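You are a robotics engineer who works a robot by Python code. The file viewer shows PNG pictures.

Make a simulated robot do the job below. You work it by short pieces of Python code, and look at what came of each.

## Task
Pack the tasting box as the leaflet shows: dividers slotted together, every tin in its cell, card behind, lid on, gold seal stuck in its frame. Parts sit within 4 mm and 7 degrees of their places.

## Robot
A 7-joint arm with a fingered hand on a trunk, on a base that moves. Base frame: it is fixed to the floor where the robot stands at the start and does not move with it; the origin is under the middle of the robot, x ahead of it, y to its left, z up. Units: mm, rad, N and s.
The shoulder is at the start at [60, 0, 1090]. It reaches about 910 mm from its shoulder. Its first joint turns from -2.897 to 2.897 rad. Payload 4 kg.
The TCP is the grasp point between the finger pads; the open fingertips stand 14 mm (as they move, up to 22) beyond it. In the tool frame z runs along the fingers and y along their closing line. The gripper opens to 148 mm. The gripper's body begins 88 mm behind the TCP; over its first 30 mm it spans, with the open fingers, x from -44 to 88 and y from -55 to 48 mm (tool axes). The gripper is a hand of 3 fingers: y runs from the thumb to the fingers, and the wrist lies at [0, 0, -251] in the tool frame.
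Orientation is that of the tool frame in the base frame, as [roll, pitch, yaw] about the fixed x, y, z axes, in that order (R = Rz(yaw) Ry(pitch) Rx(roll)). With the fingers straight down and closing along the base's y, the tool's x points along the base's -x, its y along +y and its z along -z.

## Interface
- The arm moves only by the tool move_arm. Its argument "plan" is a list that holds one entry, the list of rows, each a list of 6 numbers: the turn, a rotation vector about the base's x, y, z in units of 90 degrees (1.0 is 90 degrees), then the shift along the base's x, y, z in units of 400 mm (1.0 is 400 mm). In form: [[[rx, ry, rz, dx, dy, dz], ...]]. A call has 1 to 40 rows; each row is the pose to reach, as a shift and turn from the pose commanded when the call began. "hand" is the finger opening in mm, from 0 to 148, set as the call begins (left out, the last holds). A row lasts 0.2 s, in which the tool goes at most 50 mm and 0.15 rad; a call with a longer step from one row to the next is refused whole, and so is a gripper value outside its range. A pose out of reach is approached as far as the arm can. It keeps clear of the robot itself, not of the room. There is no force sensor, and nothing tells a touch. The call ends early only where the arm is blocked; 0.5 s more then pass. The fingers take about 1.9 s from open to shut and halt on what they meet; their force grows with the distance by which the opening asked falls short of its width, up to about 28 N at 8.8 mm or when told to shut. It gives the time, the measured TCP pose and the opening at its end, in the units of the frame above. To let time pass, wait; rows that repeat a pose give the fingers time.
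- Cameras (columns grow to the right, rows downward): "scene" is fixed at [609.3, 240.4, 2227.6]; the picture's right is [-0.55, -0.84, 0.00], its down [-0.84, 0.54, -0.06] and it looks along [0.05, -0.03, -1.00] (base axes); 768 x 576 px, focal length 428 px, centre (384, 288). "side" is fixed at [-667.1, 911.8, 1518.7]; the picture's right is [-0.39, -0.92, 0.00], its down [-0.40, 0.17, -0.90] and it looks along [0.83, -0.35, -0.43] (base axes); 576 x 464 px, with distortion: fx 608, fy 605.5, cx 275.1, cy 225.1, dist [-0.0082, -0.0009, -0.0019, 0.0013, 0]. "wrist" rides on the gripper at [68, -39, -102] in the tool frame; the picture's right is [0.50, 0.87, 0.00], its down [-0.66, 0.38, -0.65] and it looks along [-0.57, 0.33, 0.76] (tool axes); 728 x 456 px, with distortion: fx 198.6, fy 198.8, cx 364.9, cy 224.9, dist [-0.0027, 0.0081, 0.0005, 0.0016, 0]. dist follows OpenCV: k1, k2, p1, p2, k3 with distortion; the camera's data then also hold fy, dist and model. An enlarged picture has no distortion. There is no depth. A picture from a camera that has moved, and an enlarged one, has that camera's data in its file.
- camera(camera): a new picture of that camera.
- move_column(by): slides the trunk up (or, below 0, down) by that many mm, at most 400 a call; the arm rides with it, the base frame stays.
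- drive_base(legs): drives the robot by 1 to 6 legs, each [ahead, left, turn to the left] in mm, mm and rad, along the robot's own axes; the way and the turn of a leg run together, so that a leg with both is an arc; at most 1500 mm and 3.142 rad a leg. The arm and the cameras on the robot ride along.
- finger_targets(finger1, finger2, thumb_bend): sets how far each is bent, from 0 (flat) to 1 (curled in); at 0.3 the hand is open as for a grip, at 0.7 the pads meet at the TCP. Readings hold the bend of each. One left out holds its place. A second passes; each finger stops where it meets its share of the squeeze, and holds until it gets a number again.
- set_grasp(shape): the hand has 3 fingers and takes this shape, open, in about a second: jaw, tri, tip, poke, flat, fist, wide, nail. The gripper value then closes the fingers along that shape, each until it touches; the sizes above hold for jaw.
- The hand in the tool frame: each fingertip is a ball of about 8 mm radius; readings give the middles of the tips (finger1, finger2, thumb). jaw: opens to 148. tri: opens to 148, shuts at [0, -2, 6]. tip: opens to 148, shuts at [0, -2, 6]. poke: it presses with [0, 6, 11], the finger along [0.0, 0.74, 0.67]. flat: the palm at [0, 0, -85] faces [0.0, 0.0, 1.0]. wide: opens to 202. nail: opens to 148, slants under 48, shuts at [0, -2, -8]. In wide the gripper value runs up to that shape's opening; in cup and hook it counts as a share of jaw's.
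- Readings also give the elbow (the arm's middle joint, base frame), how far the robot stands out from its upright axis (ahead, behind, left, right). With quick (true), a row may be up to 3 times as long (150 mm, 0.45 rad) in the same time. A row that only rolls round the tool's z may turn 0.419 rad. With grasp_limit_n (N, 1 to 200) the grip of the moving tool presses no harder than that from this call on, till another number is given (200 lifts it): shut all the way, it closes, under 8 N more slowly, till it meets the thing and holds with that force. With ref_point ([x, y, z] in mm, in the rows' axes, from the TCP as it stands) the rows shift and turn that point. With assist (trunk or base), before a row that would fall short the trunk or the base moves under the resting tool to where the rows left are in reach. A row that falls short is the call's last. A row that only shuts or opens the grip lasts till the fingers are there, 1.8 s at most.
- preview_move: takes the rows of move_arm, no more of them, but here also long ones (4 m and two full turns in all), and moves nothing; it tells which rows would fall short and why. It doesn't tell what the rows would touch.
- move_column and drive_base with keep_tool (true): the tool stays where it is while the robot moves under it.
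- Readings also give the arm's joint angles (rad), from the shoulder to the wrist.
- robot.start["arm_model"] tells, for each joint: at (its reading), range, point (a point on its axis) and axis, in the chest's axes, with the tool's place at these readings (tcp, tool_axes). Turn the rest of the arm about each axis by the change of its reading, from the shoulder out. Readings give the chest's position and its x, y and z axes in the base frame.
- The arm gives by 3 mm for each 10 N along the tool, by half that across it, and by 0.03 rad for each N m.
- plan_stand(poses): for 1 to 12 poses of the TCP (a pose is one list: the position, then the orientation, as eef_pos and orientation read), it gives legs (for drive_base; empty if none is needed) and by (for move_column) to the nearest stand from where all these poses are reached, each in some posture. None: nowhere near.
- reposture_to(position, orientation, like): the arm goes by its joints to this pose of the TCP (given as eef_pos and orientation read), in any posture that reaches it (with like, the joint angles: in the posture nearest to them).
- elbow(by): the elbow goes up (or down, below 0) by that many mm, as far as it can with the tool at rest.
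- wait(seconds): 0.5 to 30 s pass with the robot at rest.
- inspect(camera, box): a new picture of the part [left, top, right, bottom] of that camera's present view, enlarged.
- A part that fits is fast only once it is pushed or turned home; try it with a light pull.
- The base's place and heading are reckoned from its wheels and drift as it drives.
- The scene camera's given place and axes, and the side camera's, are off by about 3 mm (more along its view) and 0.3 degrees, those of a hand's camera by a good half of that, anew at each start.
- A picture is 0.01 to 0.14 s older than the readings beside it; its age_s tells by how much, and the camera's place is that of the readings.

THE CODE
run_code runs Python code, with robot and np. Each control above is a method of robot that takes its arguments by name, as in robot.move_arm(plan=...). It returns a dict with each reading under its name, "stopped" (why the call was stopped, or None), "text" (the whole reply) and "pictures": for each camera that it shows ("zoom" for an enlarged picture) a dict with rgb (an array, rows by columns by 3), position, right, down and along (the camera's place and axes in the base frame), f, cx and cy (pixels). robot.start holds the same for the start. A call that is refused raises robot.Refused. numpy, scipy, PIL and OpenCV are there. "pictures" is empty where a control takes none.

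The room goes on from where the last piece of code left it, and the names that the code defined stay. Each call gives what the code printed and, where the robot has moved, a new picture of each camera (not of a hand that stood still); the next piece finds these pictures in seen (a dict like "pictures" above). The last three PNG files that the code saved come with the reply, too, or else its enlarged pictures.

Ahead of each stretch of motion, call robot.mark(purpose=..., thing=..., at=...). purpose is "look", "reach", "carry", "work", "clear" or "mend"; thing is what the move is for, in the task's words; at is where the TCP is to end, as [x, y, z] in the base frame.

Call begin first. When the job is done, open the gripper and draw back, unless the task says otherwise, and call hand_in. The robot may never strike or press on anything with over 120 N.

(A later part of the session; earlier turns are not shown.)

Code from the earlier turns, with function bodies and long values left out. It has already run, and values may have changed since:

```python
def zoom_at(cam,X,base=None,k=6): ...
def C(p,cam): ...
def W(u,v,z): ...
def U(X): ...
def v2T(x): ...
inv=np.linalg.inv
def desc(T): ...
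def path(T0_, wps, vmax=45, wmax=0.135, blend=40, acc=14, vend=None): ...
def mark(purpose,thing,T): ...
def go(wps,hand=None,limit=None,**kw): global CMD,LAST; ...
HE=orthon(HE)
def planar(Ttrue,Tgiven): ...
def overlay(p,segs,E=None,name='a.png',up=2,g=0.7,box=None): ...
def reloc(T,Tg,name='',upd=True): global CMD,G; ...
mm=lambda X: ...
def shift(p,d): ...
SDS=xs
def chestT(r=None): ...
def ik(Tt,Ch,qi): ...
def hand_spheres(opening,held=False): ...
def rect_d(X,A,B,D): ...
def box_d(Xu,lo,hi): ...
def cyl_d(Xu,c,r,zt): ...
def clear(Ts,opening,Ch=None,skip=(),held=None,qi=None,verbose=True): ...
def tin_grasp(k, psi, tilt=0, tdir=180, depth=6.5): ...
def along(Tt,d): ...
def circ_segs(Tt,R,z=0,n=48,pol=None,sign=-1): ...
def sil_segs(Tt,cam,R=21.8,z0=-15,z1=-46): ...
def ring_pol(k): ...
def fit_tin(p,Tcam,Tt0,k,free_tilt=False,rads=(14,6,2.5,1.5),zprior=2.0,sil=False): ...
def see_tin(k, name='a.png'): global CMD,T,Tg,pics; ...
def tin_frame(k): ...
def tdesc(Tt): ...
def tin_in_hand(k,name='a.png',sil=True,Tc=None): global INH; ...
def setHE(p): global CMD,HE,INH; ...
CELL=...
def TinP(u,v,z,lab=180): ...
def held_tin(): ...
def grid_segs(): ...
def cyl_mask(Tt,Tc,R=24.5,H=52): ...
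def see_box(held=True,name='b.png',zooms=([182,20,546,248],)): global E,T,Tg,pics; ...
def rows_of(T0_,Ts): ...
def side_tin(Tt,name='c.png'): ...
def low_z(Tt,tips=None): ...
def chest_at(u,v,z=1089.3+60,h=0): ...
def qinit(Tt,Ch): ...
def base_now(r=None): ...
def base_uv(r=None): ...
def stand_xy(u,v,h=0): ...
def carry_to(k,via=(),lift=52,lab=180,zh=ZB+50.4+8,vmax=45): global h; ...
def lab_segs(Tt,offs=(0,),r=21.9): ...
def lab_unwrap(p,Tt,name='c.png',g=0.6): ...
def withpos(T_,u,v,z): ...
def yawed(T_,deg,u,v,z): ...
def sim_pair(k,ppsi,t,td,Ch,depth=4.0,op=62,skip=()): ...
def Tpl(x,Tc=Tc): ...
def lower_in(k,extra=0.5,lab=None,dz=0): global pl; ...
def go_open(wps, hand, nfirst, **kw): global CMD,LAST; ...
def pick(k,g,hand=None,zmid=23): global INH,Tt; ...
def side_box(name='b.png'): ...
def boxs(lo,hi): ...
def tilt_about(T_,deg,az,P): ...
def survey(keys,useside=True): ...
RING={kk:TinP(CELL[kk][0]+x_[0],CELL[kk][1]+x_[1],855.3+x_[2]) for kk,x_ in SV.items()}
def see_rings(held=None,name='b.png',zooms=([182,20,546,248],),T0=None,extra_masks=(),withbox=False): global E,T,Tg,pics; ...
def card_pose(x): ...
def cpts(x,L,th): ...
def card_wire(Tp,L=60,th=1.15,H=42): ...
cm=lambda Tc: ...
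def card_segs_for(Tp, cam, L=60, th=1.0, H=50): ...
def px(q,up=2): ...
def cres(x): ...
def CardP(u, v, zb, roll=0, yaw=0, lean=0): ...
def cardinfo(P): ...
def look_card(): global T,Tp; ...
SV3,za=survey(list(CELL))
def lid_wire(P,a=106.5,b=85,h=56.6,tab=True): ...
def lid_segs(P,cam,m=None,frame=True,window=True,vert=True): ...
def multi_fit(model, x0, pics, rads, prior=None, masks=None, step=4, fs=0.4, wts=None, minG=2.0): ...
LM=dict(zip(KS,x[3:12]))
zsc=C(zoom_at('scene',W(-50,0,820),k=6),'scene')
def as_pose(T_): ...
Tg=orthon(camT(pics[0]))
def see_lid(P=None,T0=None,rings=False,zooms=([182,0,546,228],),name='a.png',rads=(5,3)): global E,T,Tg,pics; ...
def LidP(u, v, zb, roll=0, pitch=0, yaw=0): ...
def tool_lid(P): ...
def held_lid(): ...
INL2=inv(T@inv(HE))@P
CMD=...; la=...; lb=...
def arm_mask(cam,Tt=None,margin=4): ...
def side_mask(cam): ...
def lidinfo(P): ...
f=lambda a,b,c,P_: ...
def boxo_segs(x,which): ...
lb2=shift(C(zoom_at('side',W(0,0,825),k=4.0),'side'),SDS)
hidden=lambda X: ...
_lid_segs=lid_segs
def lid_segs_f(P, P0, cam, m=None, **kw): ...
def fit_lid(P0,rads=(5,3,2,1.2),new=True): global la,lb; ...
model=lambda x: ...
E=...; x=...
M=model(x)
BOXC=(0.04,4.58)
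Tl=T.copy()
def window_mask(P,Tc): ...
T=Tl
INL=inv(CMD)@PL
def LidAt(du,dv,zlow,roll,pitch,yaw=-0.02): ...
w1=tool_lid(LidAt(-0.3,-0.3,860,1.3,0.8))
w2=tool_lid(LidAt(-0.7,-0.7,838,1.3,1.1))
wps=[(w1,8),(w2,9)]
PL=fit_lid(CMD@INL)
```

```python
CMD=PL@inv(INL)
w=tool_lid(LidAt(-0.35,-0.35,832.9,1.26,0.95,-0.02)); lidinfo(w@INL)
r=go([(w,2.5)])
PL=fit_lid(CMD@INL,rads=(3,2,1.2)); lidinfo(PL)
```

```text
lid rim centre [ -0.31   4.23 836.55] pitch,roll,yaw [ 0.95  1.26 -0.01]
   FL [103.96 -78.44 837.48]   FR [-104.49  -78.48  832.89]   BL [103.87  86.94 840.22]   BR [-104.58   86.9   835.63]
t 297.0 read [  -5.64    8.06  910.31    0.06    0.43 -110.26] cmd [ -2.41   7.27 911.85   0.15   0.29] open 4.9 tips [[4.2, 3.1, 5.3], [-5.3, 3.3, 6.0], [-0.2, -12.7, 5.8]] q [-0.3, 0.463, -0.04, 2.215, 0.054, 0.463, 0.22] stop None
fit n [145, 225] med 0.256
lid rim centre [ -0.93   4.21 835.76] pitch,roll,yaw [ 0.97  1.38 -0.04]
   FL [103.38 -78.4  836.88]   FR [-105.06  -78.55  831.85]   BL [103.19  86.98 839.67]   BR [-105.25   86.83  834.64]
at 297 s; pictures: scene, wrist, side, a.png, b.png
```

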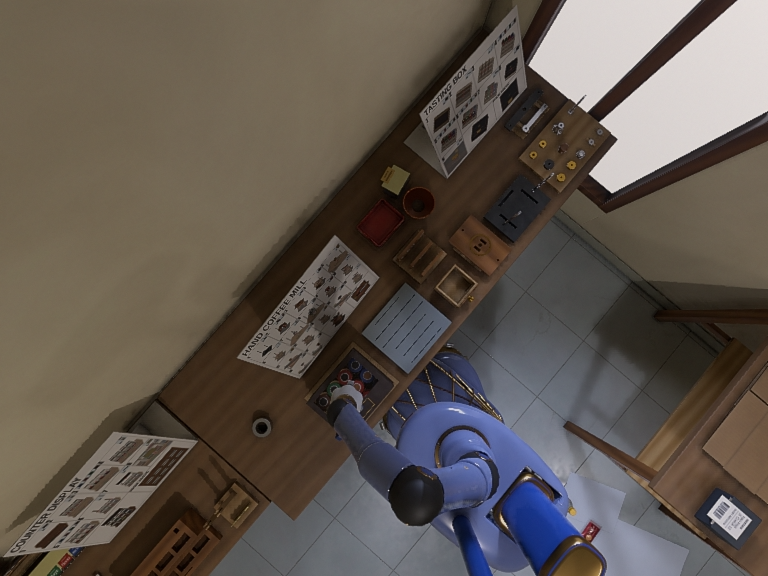

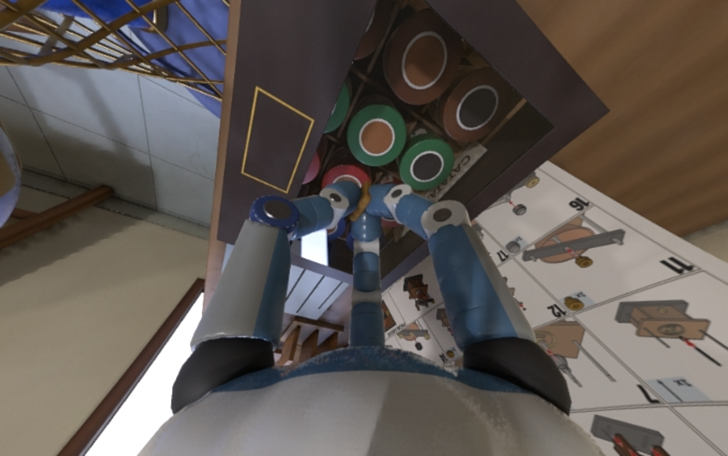

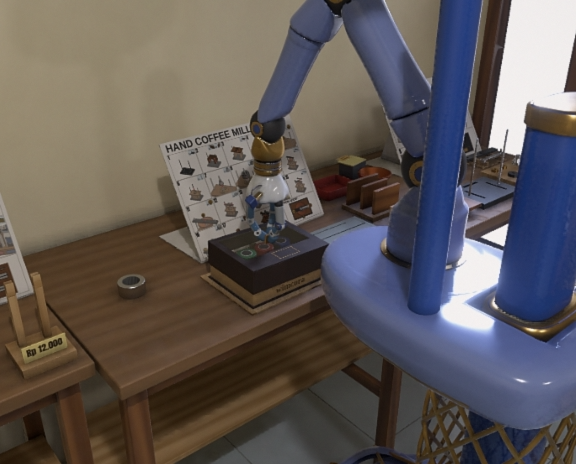

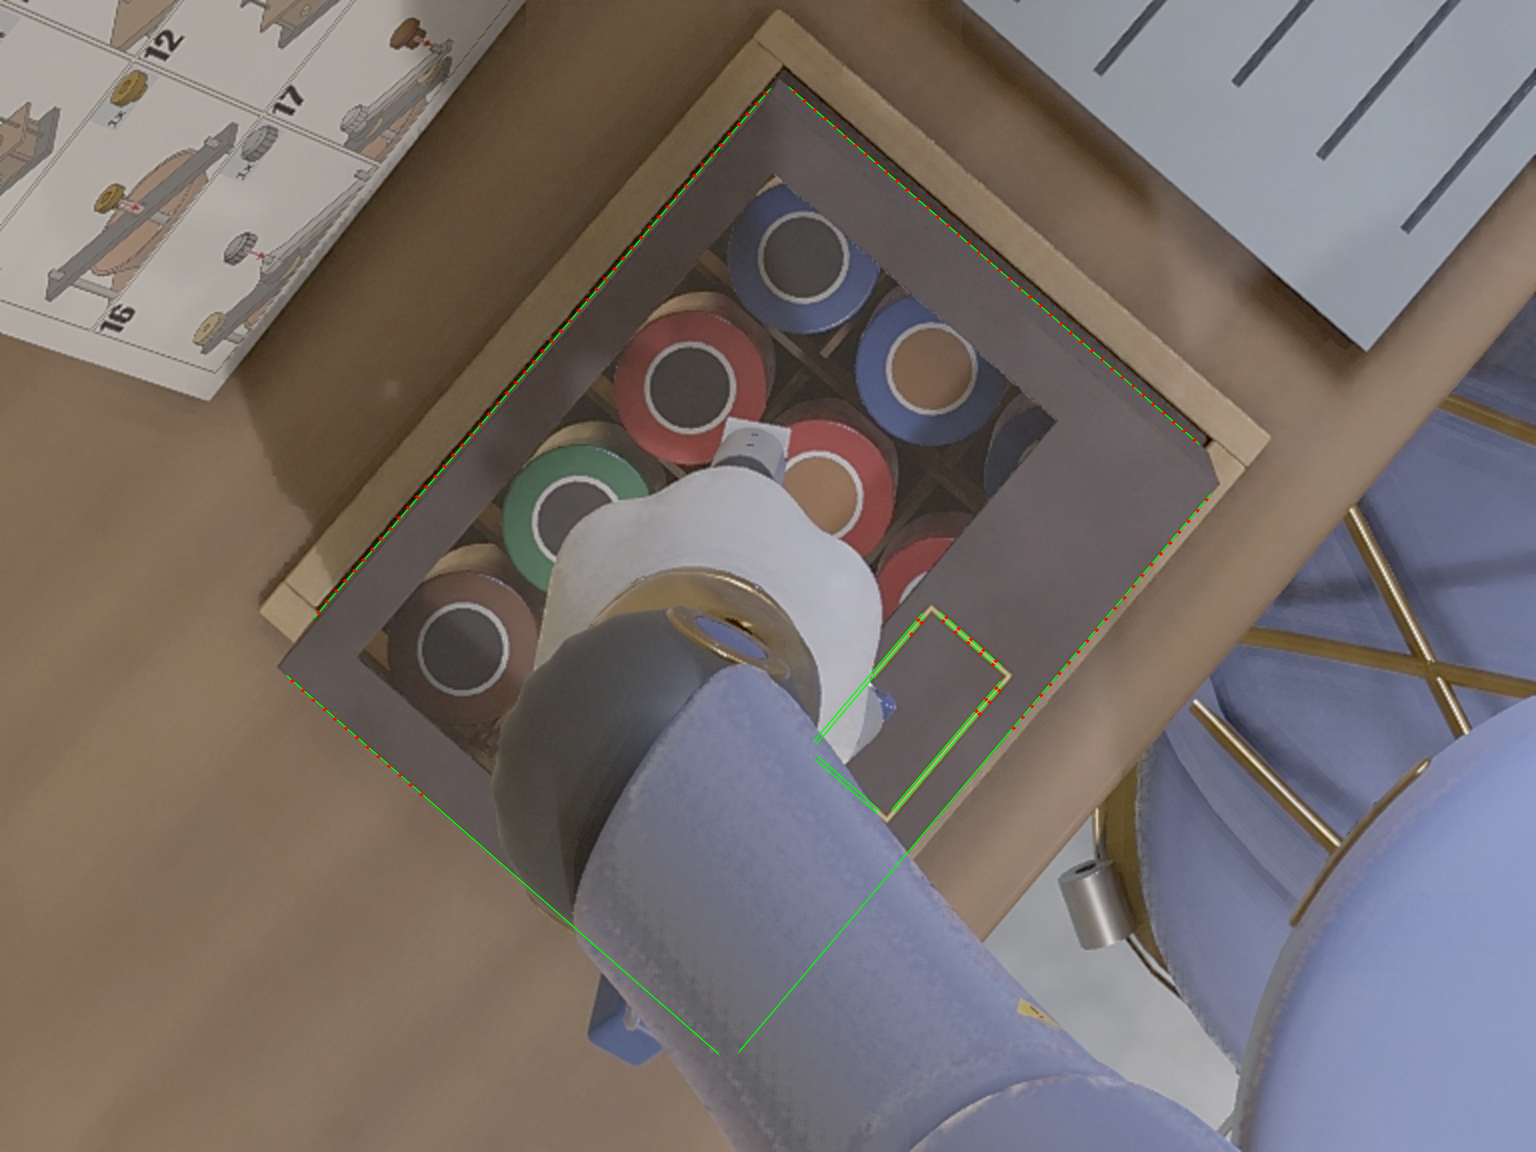

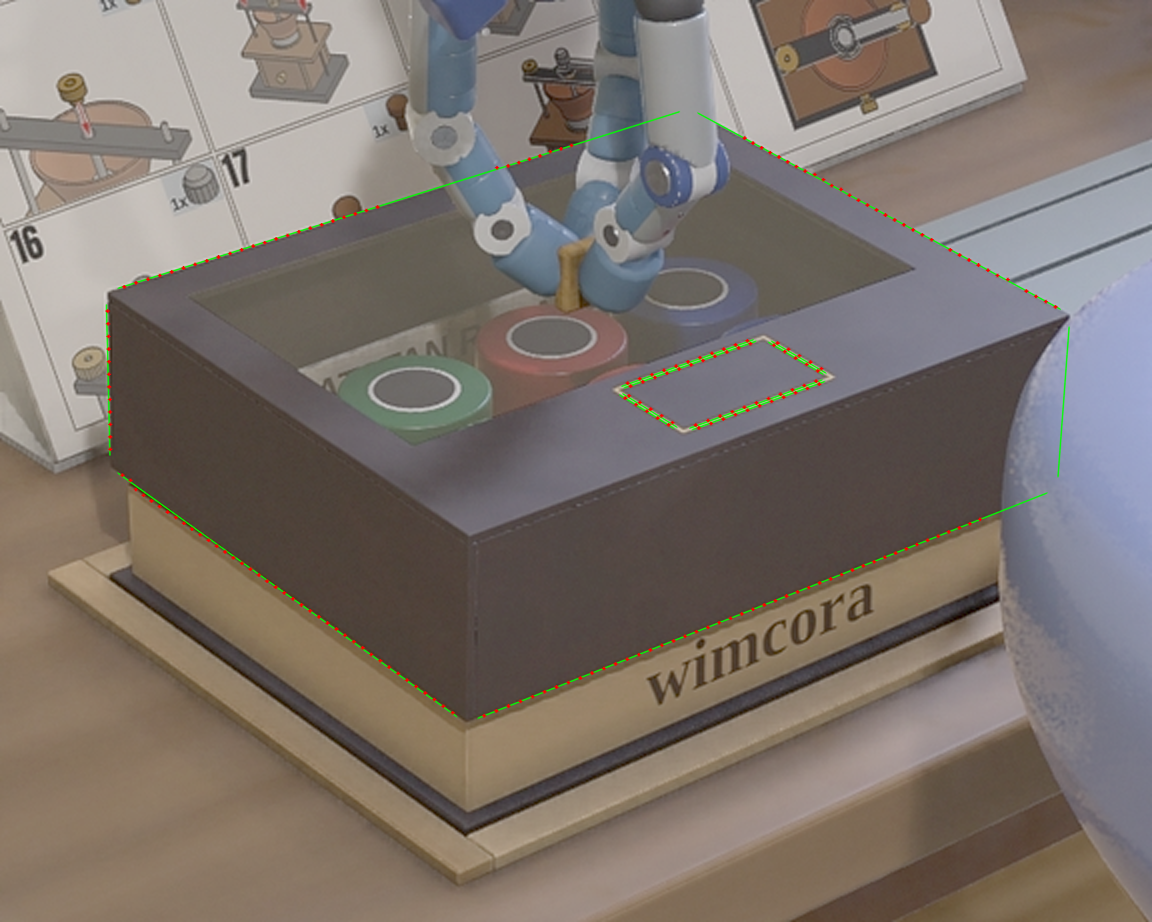

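```python
CMD=PL@inv(INL)
w1=tool_lid(LidP(BOXC[0]+0.35,BOXC[1]+0.15,835.0,1.38,0.97,-0.02)); w2=tool_lid(LidP(BOXC[0]+0.3,BOXC[1]+0.1,829,0.9,0.6,-0.02)); w3=tool_lid(LidP(BOXC[0]+0.1,BOXC[1],818,0.2,0.1,-0.02))
wps=[(w1,1.3),(w2,3),(w3,5)]
for t_ in path(CMD,wps,blend=0.4): print(U((t_@INL@[0,0,-57,1])[:3]).round(2))
r=go(wps,blend=0.4)
PL=fit_lid(CMD@INL,rads=(5,3,2,1.2)); lidinfo(PL)
```

```text
[  0.06   4.6  835.19]
[  0.38   4.72 833.25]
[  0.35   4.69 830.48]
[  0.3    4.66 826.97]
[  0.22   4.62 822.33]
[  0.14   4.58 818.  ]
t 298.7 read [ -2.87  10.6  892.91   0.57   1.31  57.04] cmd [ -0.57   8.74 893.26   0.15   1.51] open 4.9 tips [[4.2, 3.1, 5.3], [-5.3, 3.3, 6.0], [-0.2, -12.7, 5.8]] q [-0.335, 0.525, -0.058, 2.187, 0.033, 0.449, 0.251] stop None
fit n [137, 219] med 0.222
lid rim centre [  0.51   4.53 818.19] pitch,roll,yaw [0.09 0.16 0.46]
   FL [104.09 -79.02 818.35]   FR [-104.4   -77.33  817.77]   BL [105.43  86.38 818.6 ]   BR [-103.06   88.07  818.02]
at 299 s; pictures: scene, wrist, side, a.png, b.png
```

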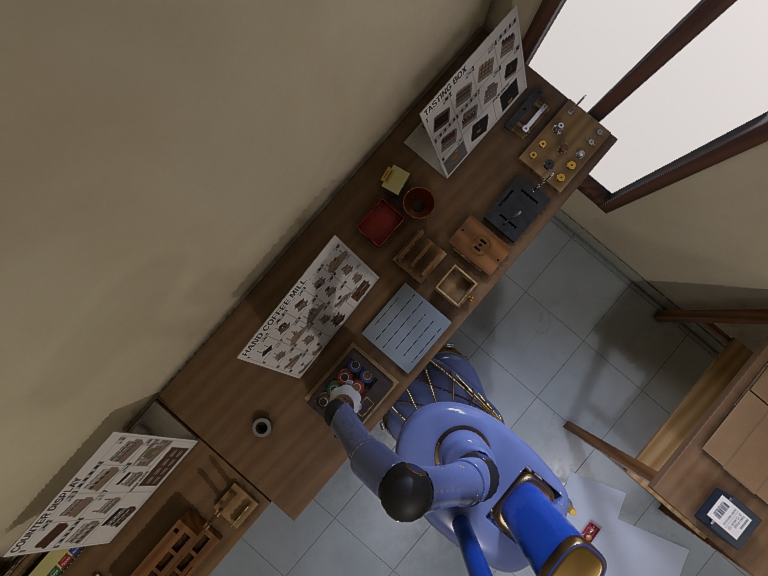

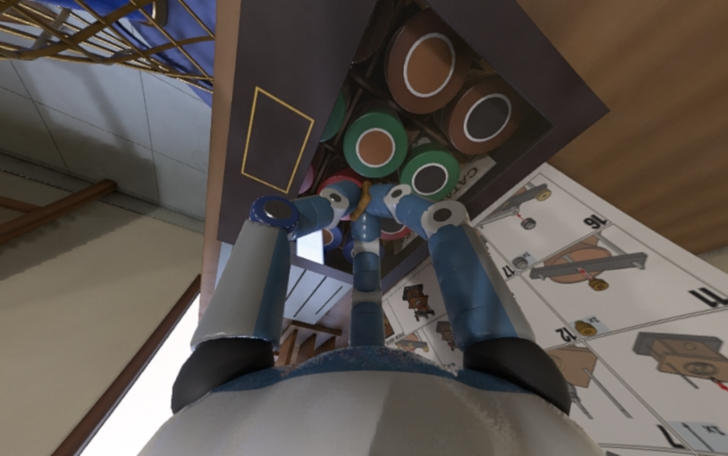

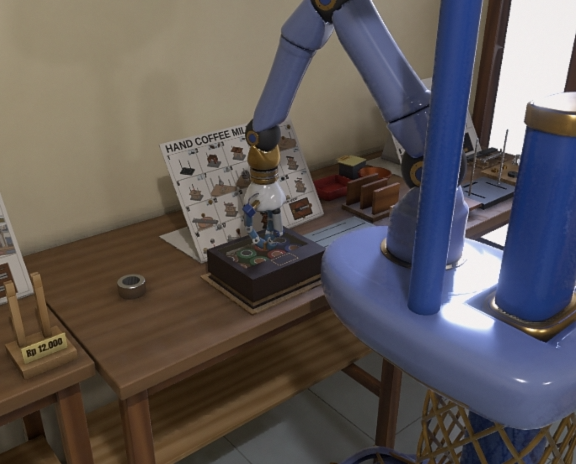

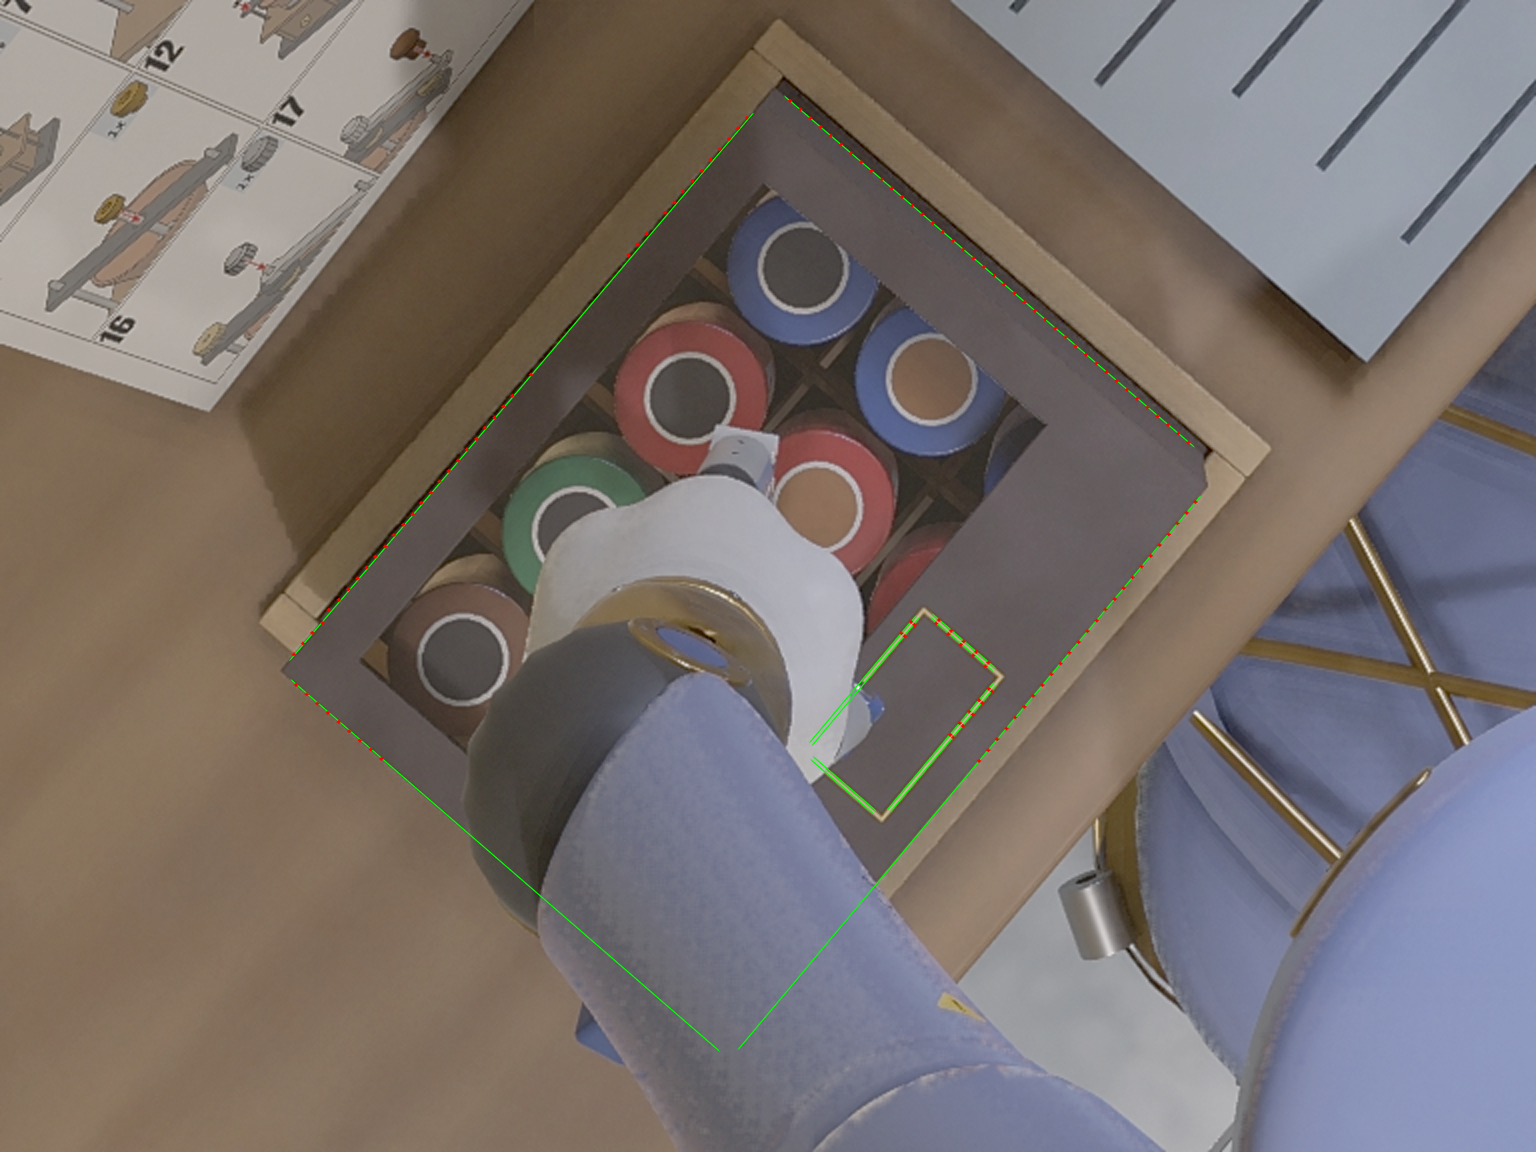

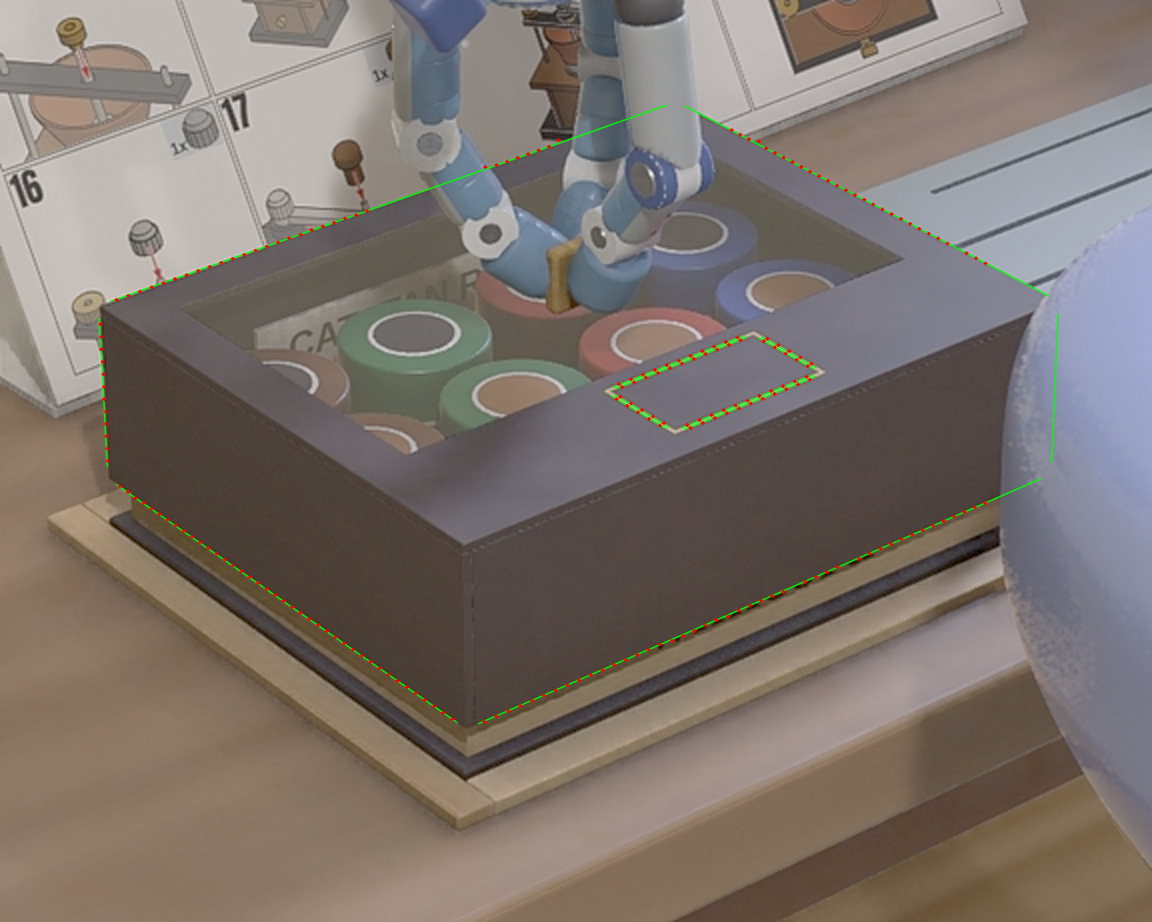

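```python
CMD=PL@inv(INL)
home=tool_lid(LidP(BOXC[0],BOXC[1],805.3,0,0,0.05)); w=tool_lid(LidP(BOXC[0],BOXC[1],801.3,0,0,0.05))
mark('work','lid',home)
r=go([(tool_lid(LidP(BOXC[0],BOXC[1],808,0,0,0.05)),5),(w,2.2)],blend=0.5)
PL=fit_lid(home@INL,rads=(5,3,2,1.2)); lidinfo(PL)
T=see_lid(P=PL,T0=PL@inv(INL)@HE,rads=(6,3),name='c.png'); print((inv(T@inv(HE))@PL).round(3))
```

```text
t 300.2 read [ -4.55  10.29 878.91  -0.06   1.37  61.05] cmd [ -0.4    8.87 876.56   0.22   1.72] open 4.6 tips [[4.2, 3.1, 5.3], [-5.3, 3.3, 6.0], [-0.2, -12.7, 5.8]] q [-0.332, 0.562, -0.058, 2.183, 0.038, 0.414, 0.253] stop None
fit n [90, 217] med 0.159
lid rim centre [ -1.97   5.87 804.07] pitch,roll,yaw [-0.02 -0.   -0.03]
   FL [102.33 -76.77 804.1 ]   FR [-106.17  -76.9   804.11]   BL [102.23  88.63 804.04]   BR [-106.27   88.5   804.05]
fit n [239] med 0.212
fit n [239, 146] med 0.271
tool [ -2.74   9.99 878.59  -0.11   1.47  53.57] minus cmd [-2.34  1.12  2.03 -0.33]
[[-1.    0.   -0.02  1.12]
 [ 0.    1.   -0.01 -3.84]
 [ 0.02 -0.01 -1.   17.56]
 [ 0.    0.    0.    1.  ]]
at 300 s; pictures: scene, wrist, side, a.png, b.png, c.png
```

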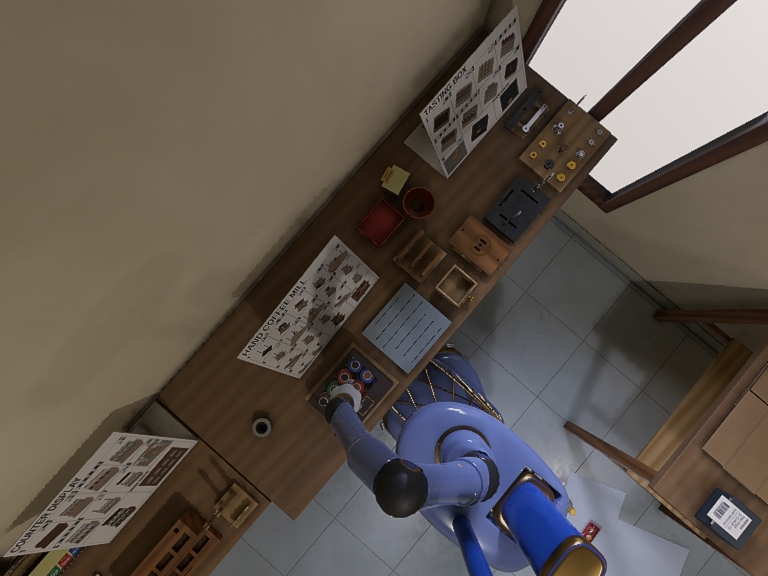

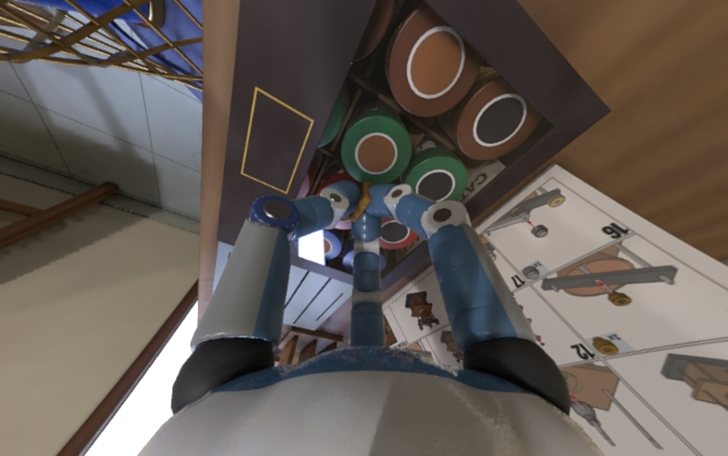

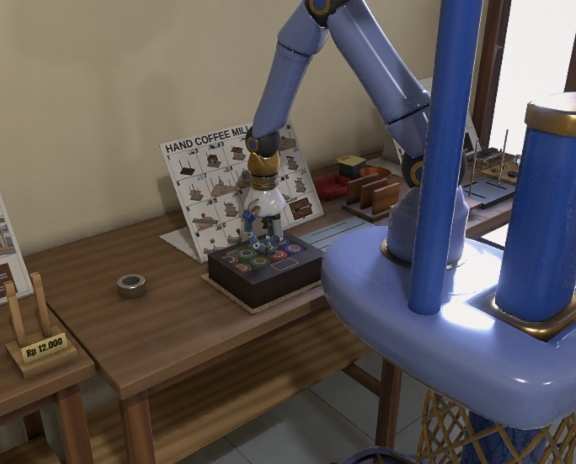

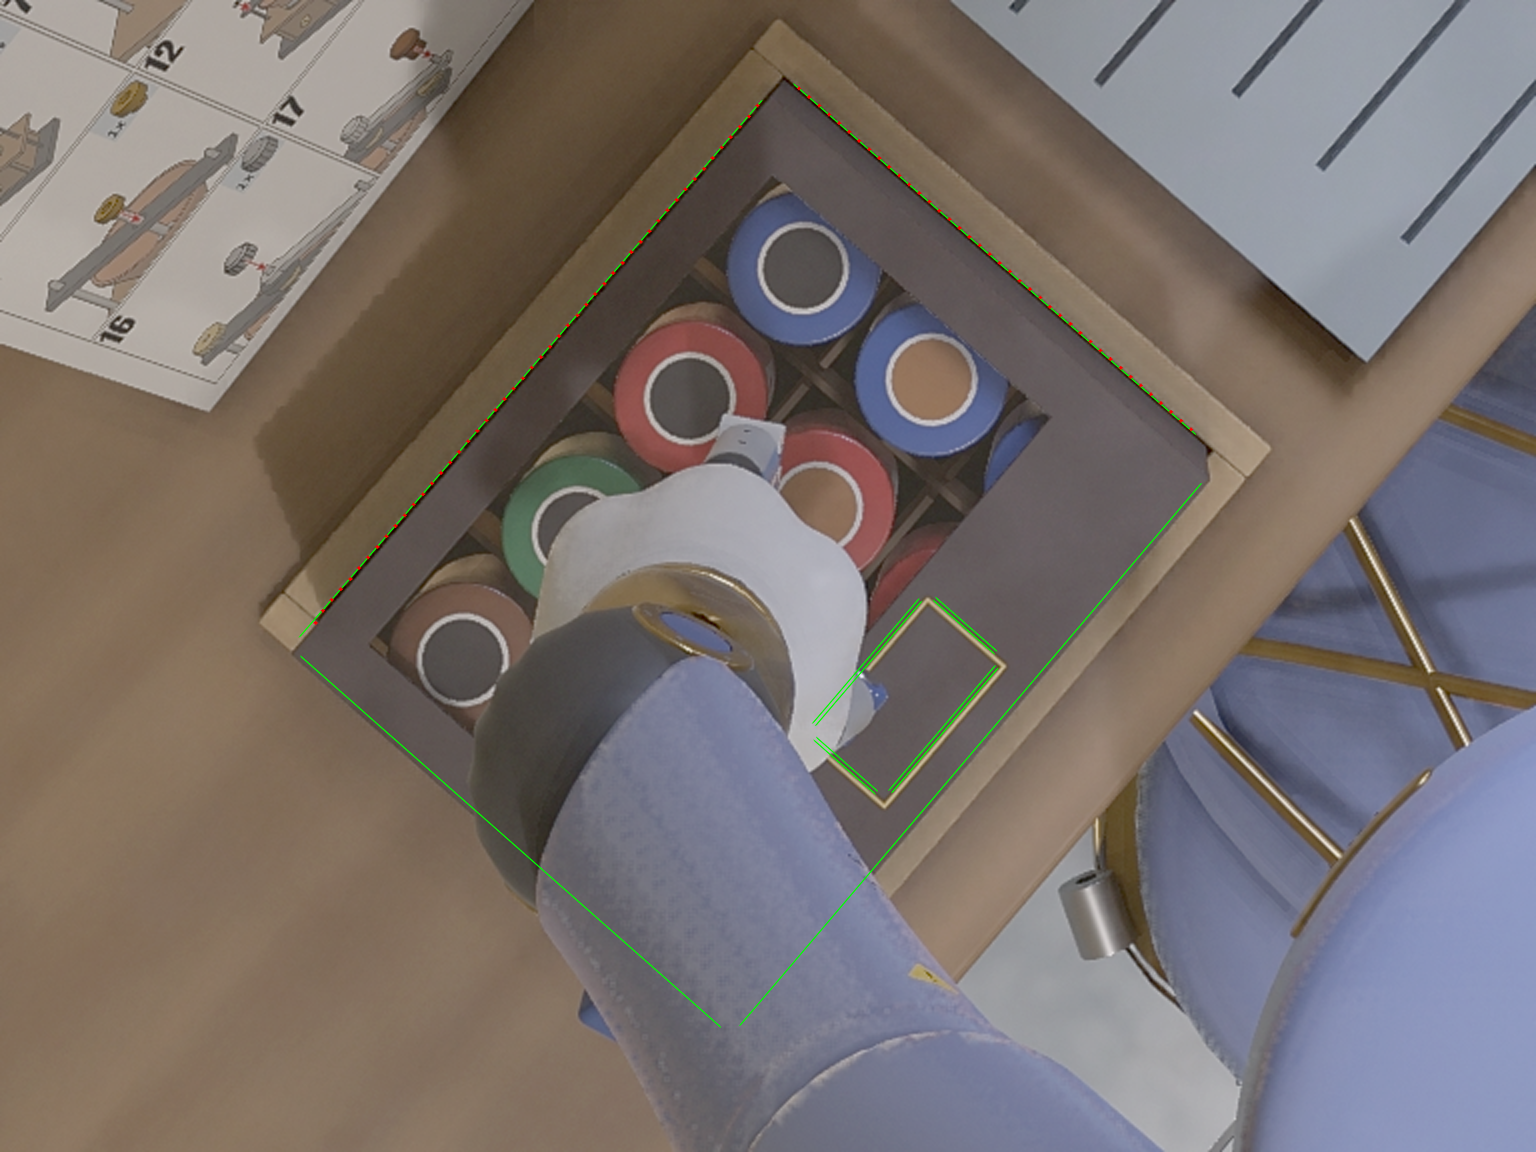

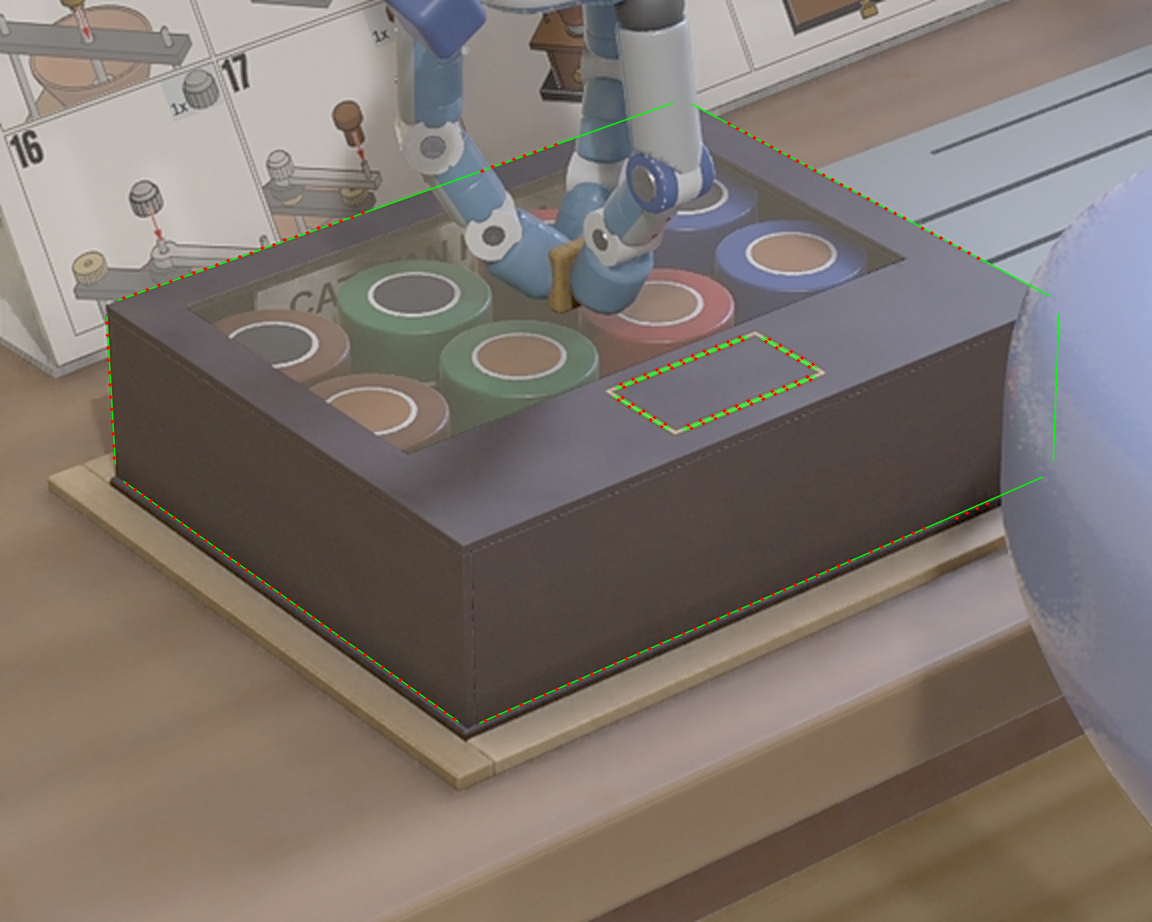

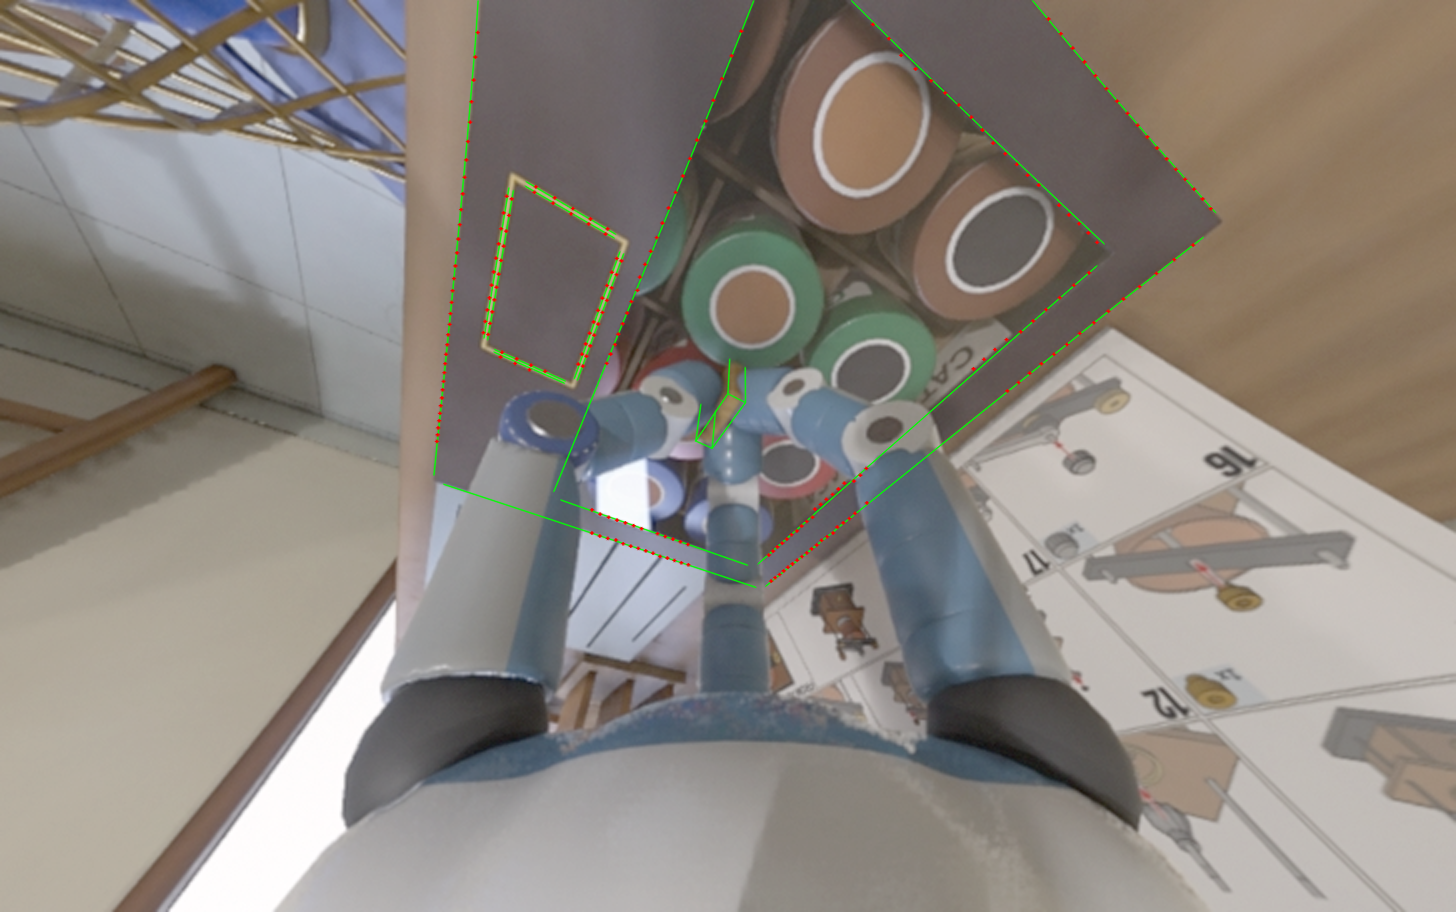

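```python
def fit_lid_on(P0,rads=(4,2.5,1.2),new=True):
    global la,lb
    if new: la=C(zoom_at('scene',W(0,0,840),k=5.3),'scene'); lb=shift(C(zoom_at('side',W(0,0,820),k=4.0),'side'),SDS)
    def sg(P,c):
        S=lid_segs_f(P,P0,c,window=False,vert=(c is lb))
        return [S[1]]+S[3:] if c is la else [S[0],S[2]]+S[4:]
    model=lambda x:[(c,sg(P0@v2T(x),c)) for c in (la,lb)]
    x,E,s=multi_fit(model,np.zeros(6),[la,lb],rads,masks=[arm_mask(la),side_mask(lb)],minG=1.0)
    M=model(x); overlay(la,M[0][1],E[0],'a.png',g=0.55); overlay(lb,M[1][1],E[1],'b.png',g=0.55)
    return P0@v2T(x)
PL0=fit_lid_on(home@INL,new=False); lidinfo(PL0); RING0=survey(['grD','grM','blM'])[0]
c0=U(CMD[:3,3])
mark('work','lid',home)
r=go([(withpos(CMD,c0[0],c0[1],c0[2]-5),2.2)])
PL1=fit_lid_on(PL0); lidinfo(PL1)
T=see_lid(P=PL1,T0=PL1@inv(INL)@HE,rads=(6,3),name='c.png'); INL3=inv(T@inv(HE))@PL1; print(INL3.round(3))
```

```text
fit n [58, 135] med 0.174
lid rim centre [ -0.7    4.4  805.07] pitch,roll,yaw [-0.09  0.08 -0.02]
   FL [103.58 -78.27 805.35]   FR [-104.92  -78.34  805.06]   BL [103.52  87.13 805.09]   BR [-104.98   87.06  804.8 ]
grD [ 0.84 -1.25  0.06] [62, 96] 0.16
grM [-1.02  1.67 -0.54] [20, 96] 0.2
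blM [ 0.45 -0.24  0.05] [96, 96] 0.11
t 301.3 read [ -2.68  10.65 878.91   0.06   1.37  61.16] cmd [ -0.4    8.87 871.56   0.22   1.72] open 6.3 tips [[4.8, 4.2, 3.8], [-4.6, 4.2, 3.9], [-0.4, -12.0, 5.4]] q [-0.33, 0.567, -0.056, 2.182, 0.04, 0.412, 0.251] stop None
fit n [59, 136] med 0.184
lid rim centre [ -0.76   4.56 805.04] pitch,roll,yaw [-0.11  0.07 -0.02]
   FL [103.51 -78.1  805.33]   FR [-104.99  -78.17  805.06]   BL [103.46  87.3  805.02]   BR [-105.04   87.23  804.76]
fit n [239] med 0.184
fit n [240, 154] med 0.248
tool [ -1.59   8.34 878.2   -0.05   1.48  48.35] minus cmd [-1.19 -0.53  6.64 -0.27]
[[-1.    0.   -0.02  1.06]
 [ 0.    1.   -0.01 -3.39]
 [ 0.02 -0.01 -1.   16.2 ]
 [ 0.    0.    0.    1.  ]]
at 301 s; pictures: scene, wrist, side, a.png, b.png, c.png
```

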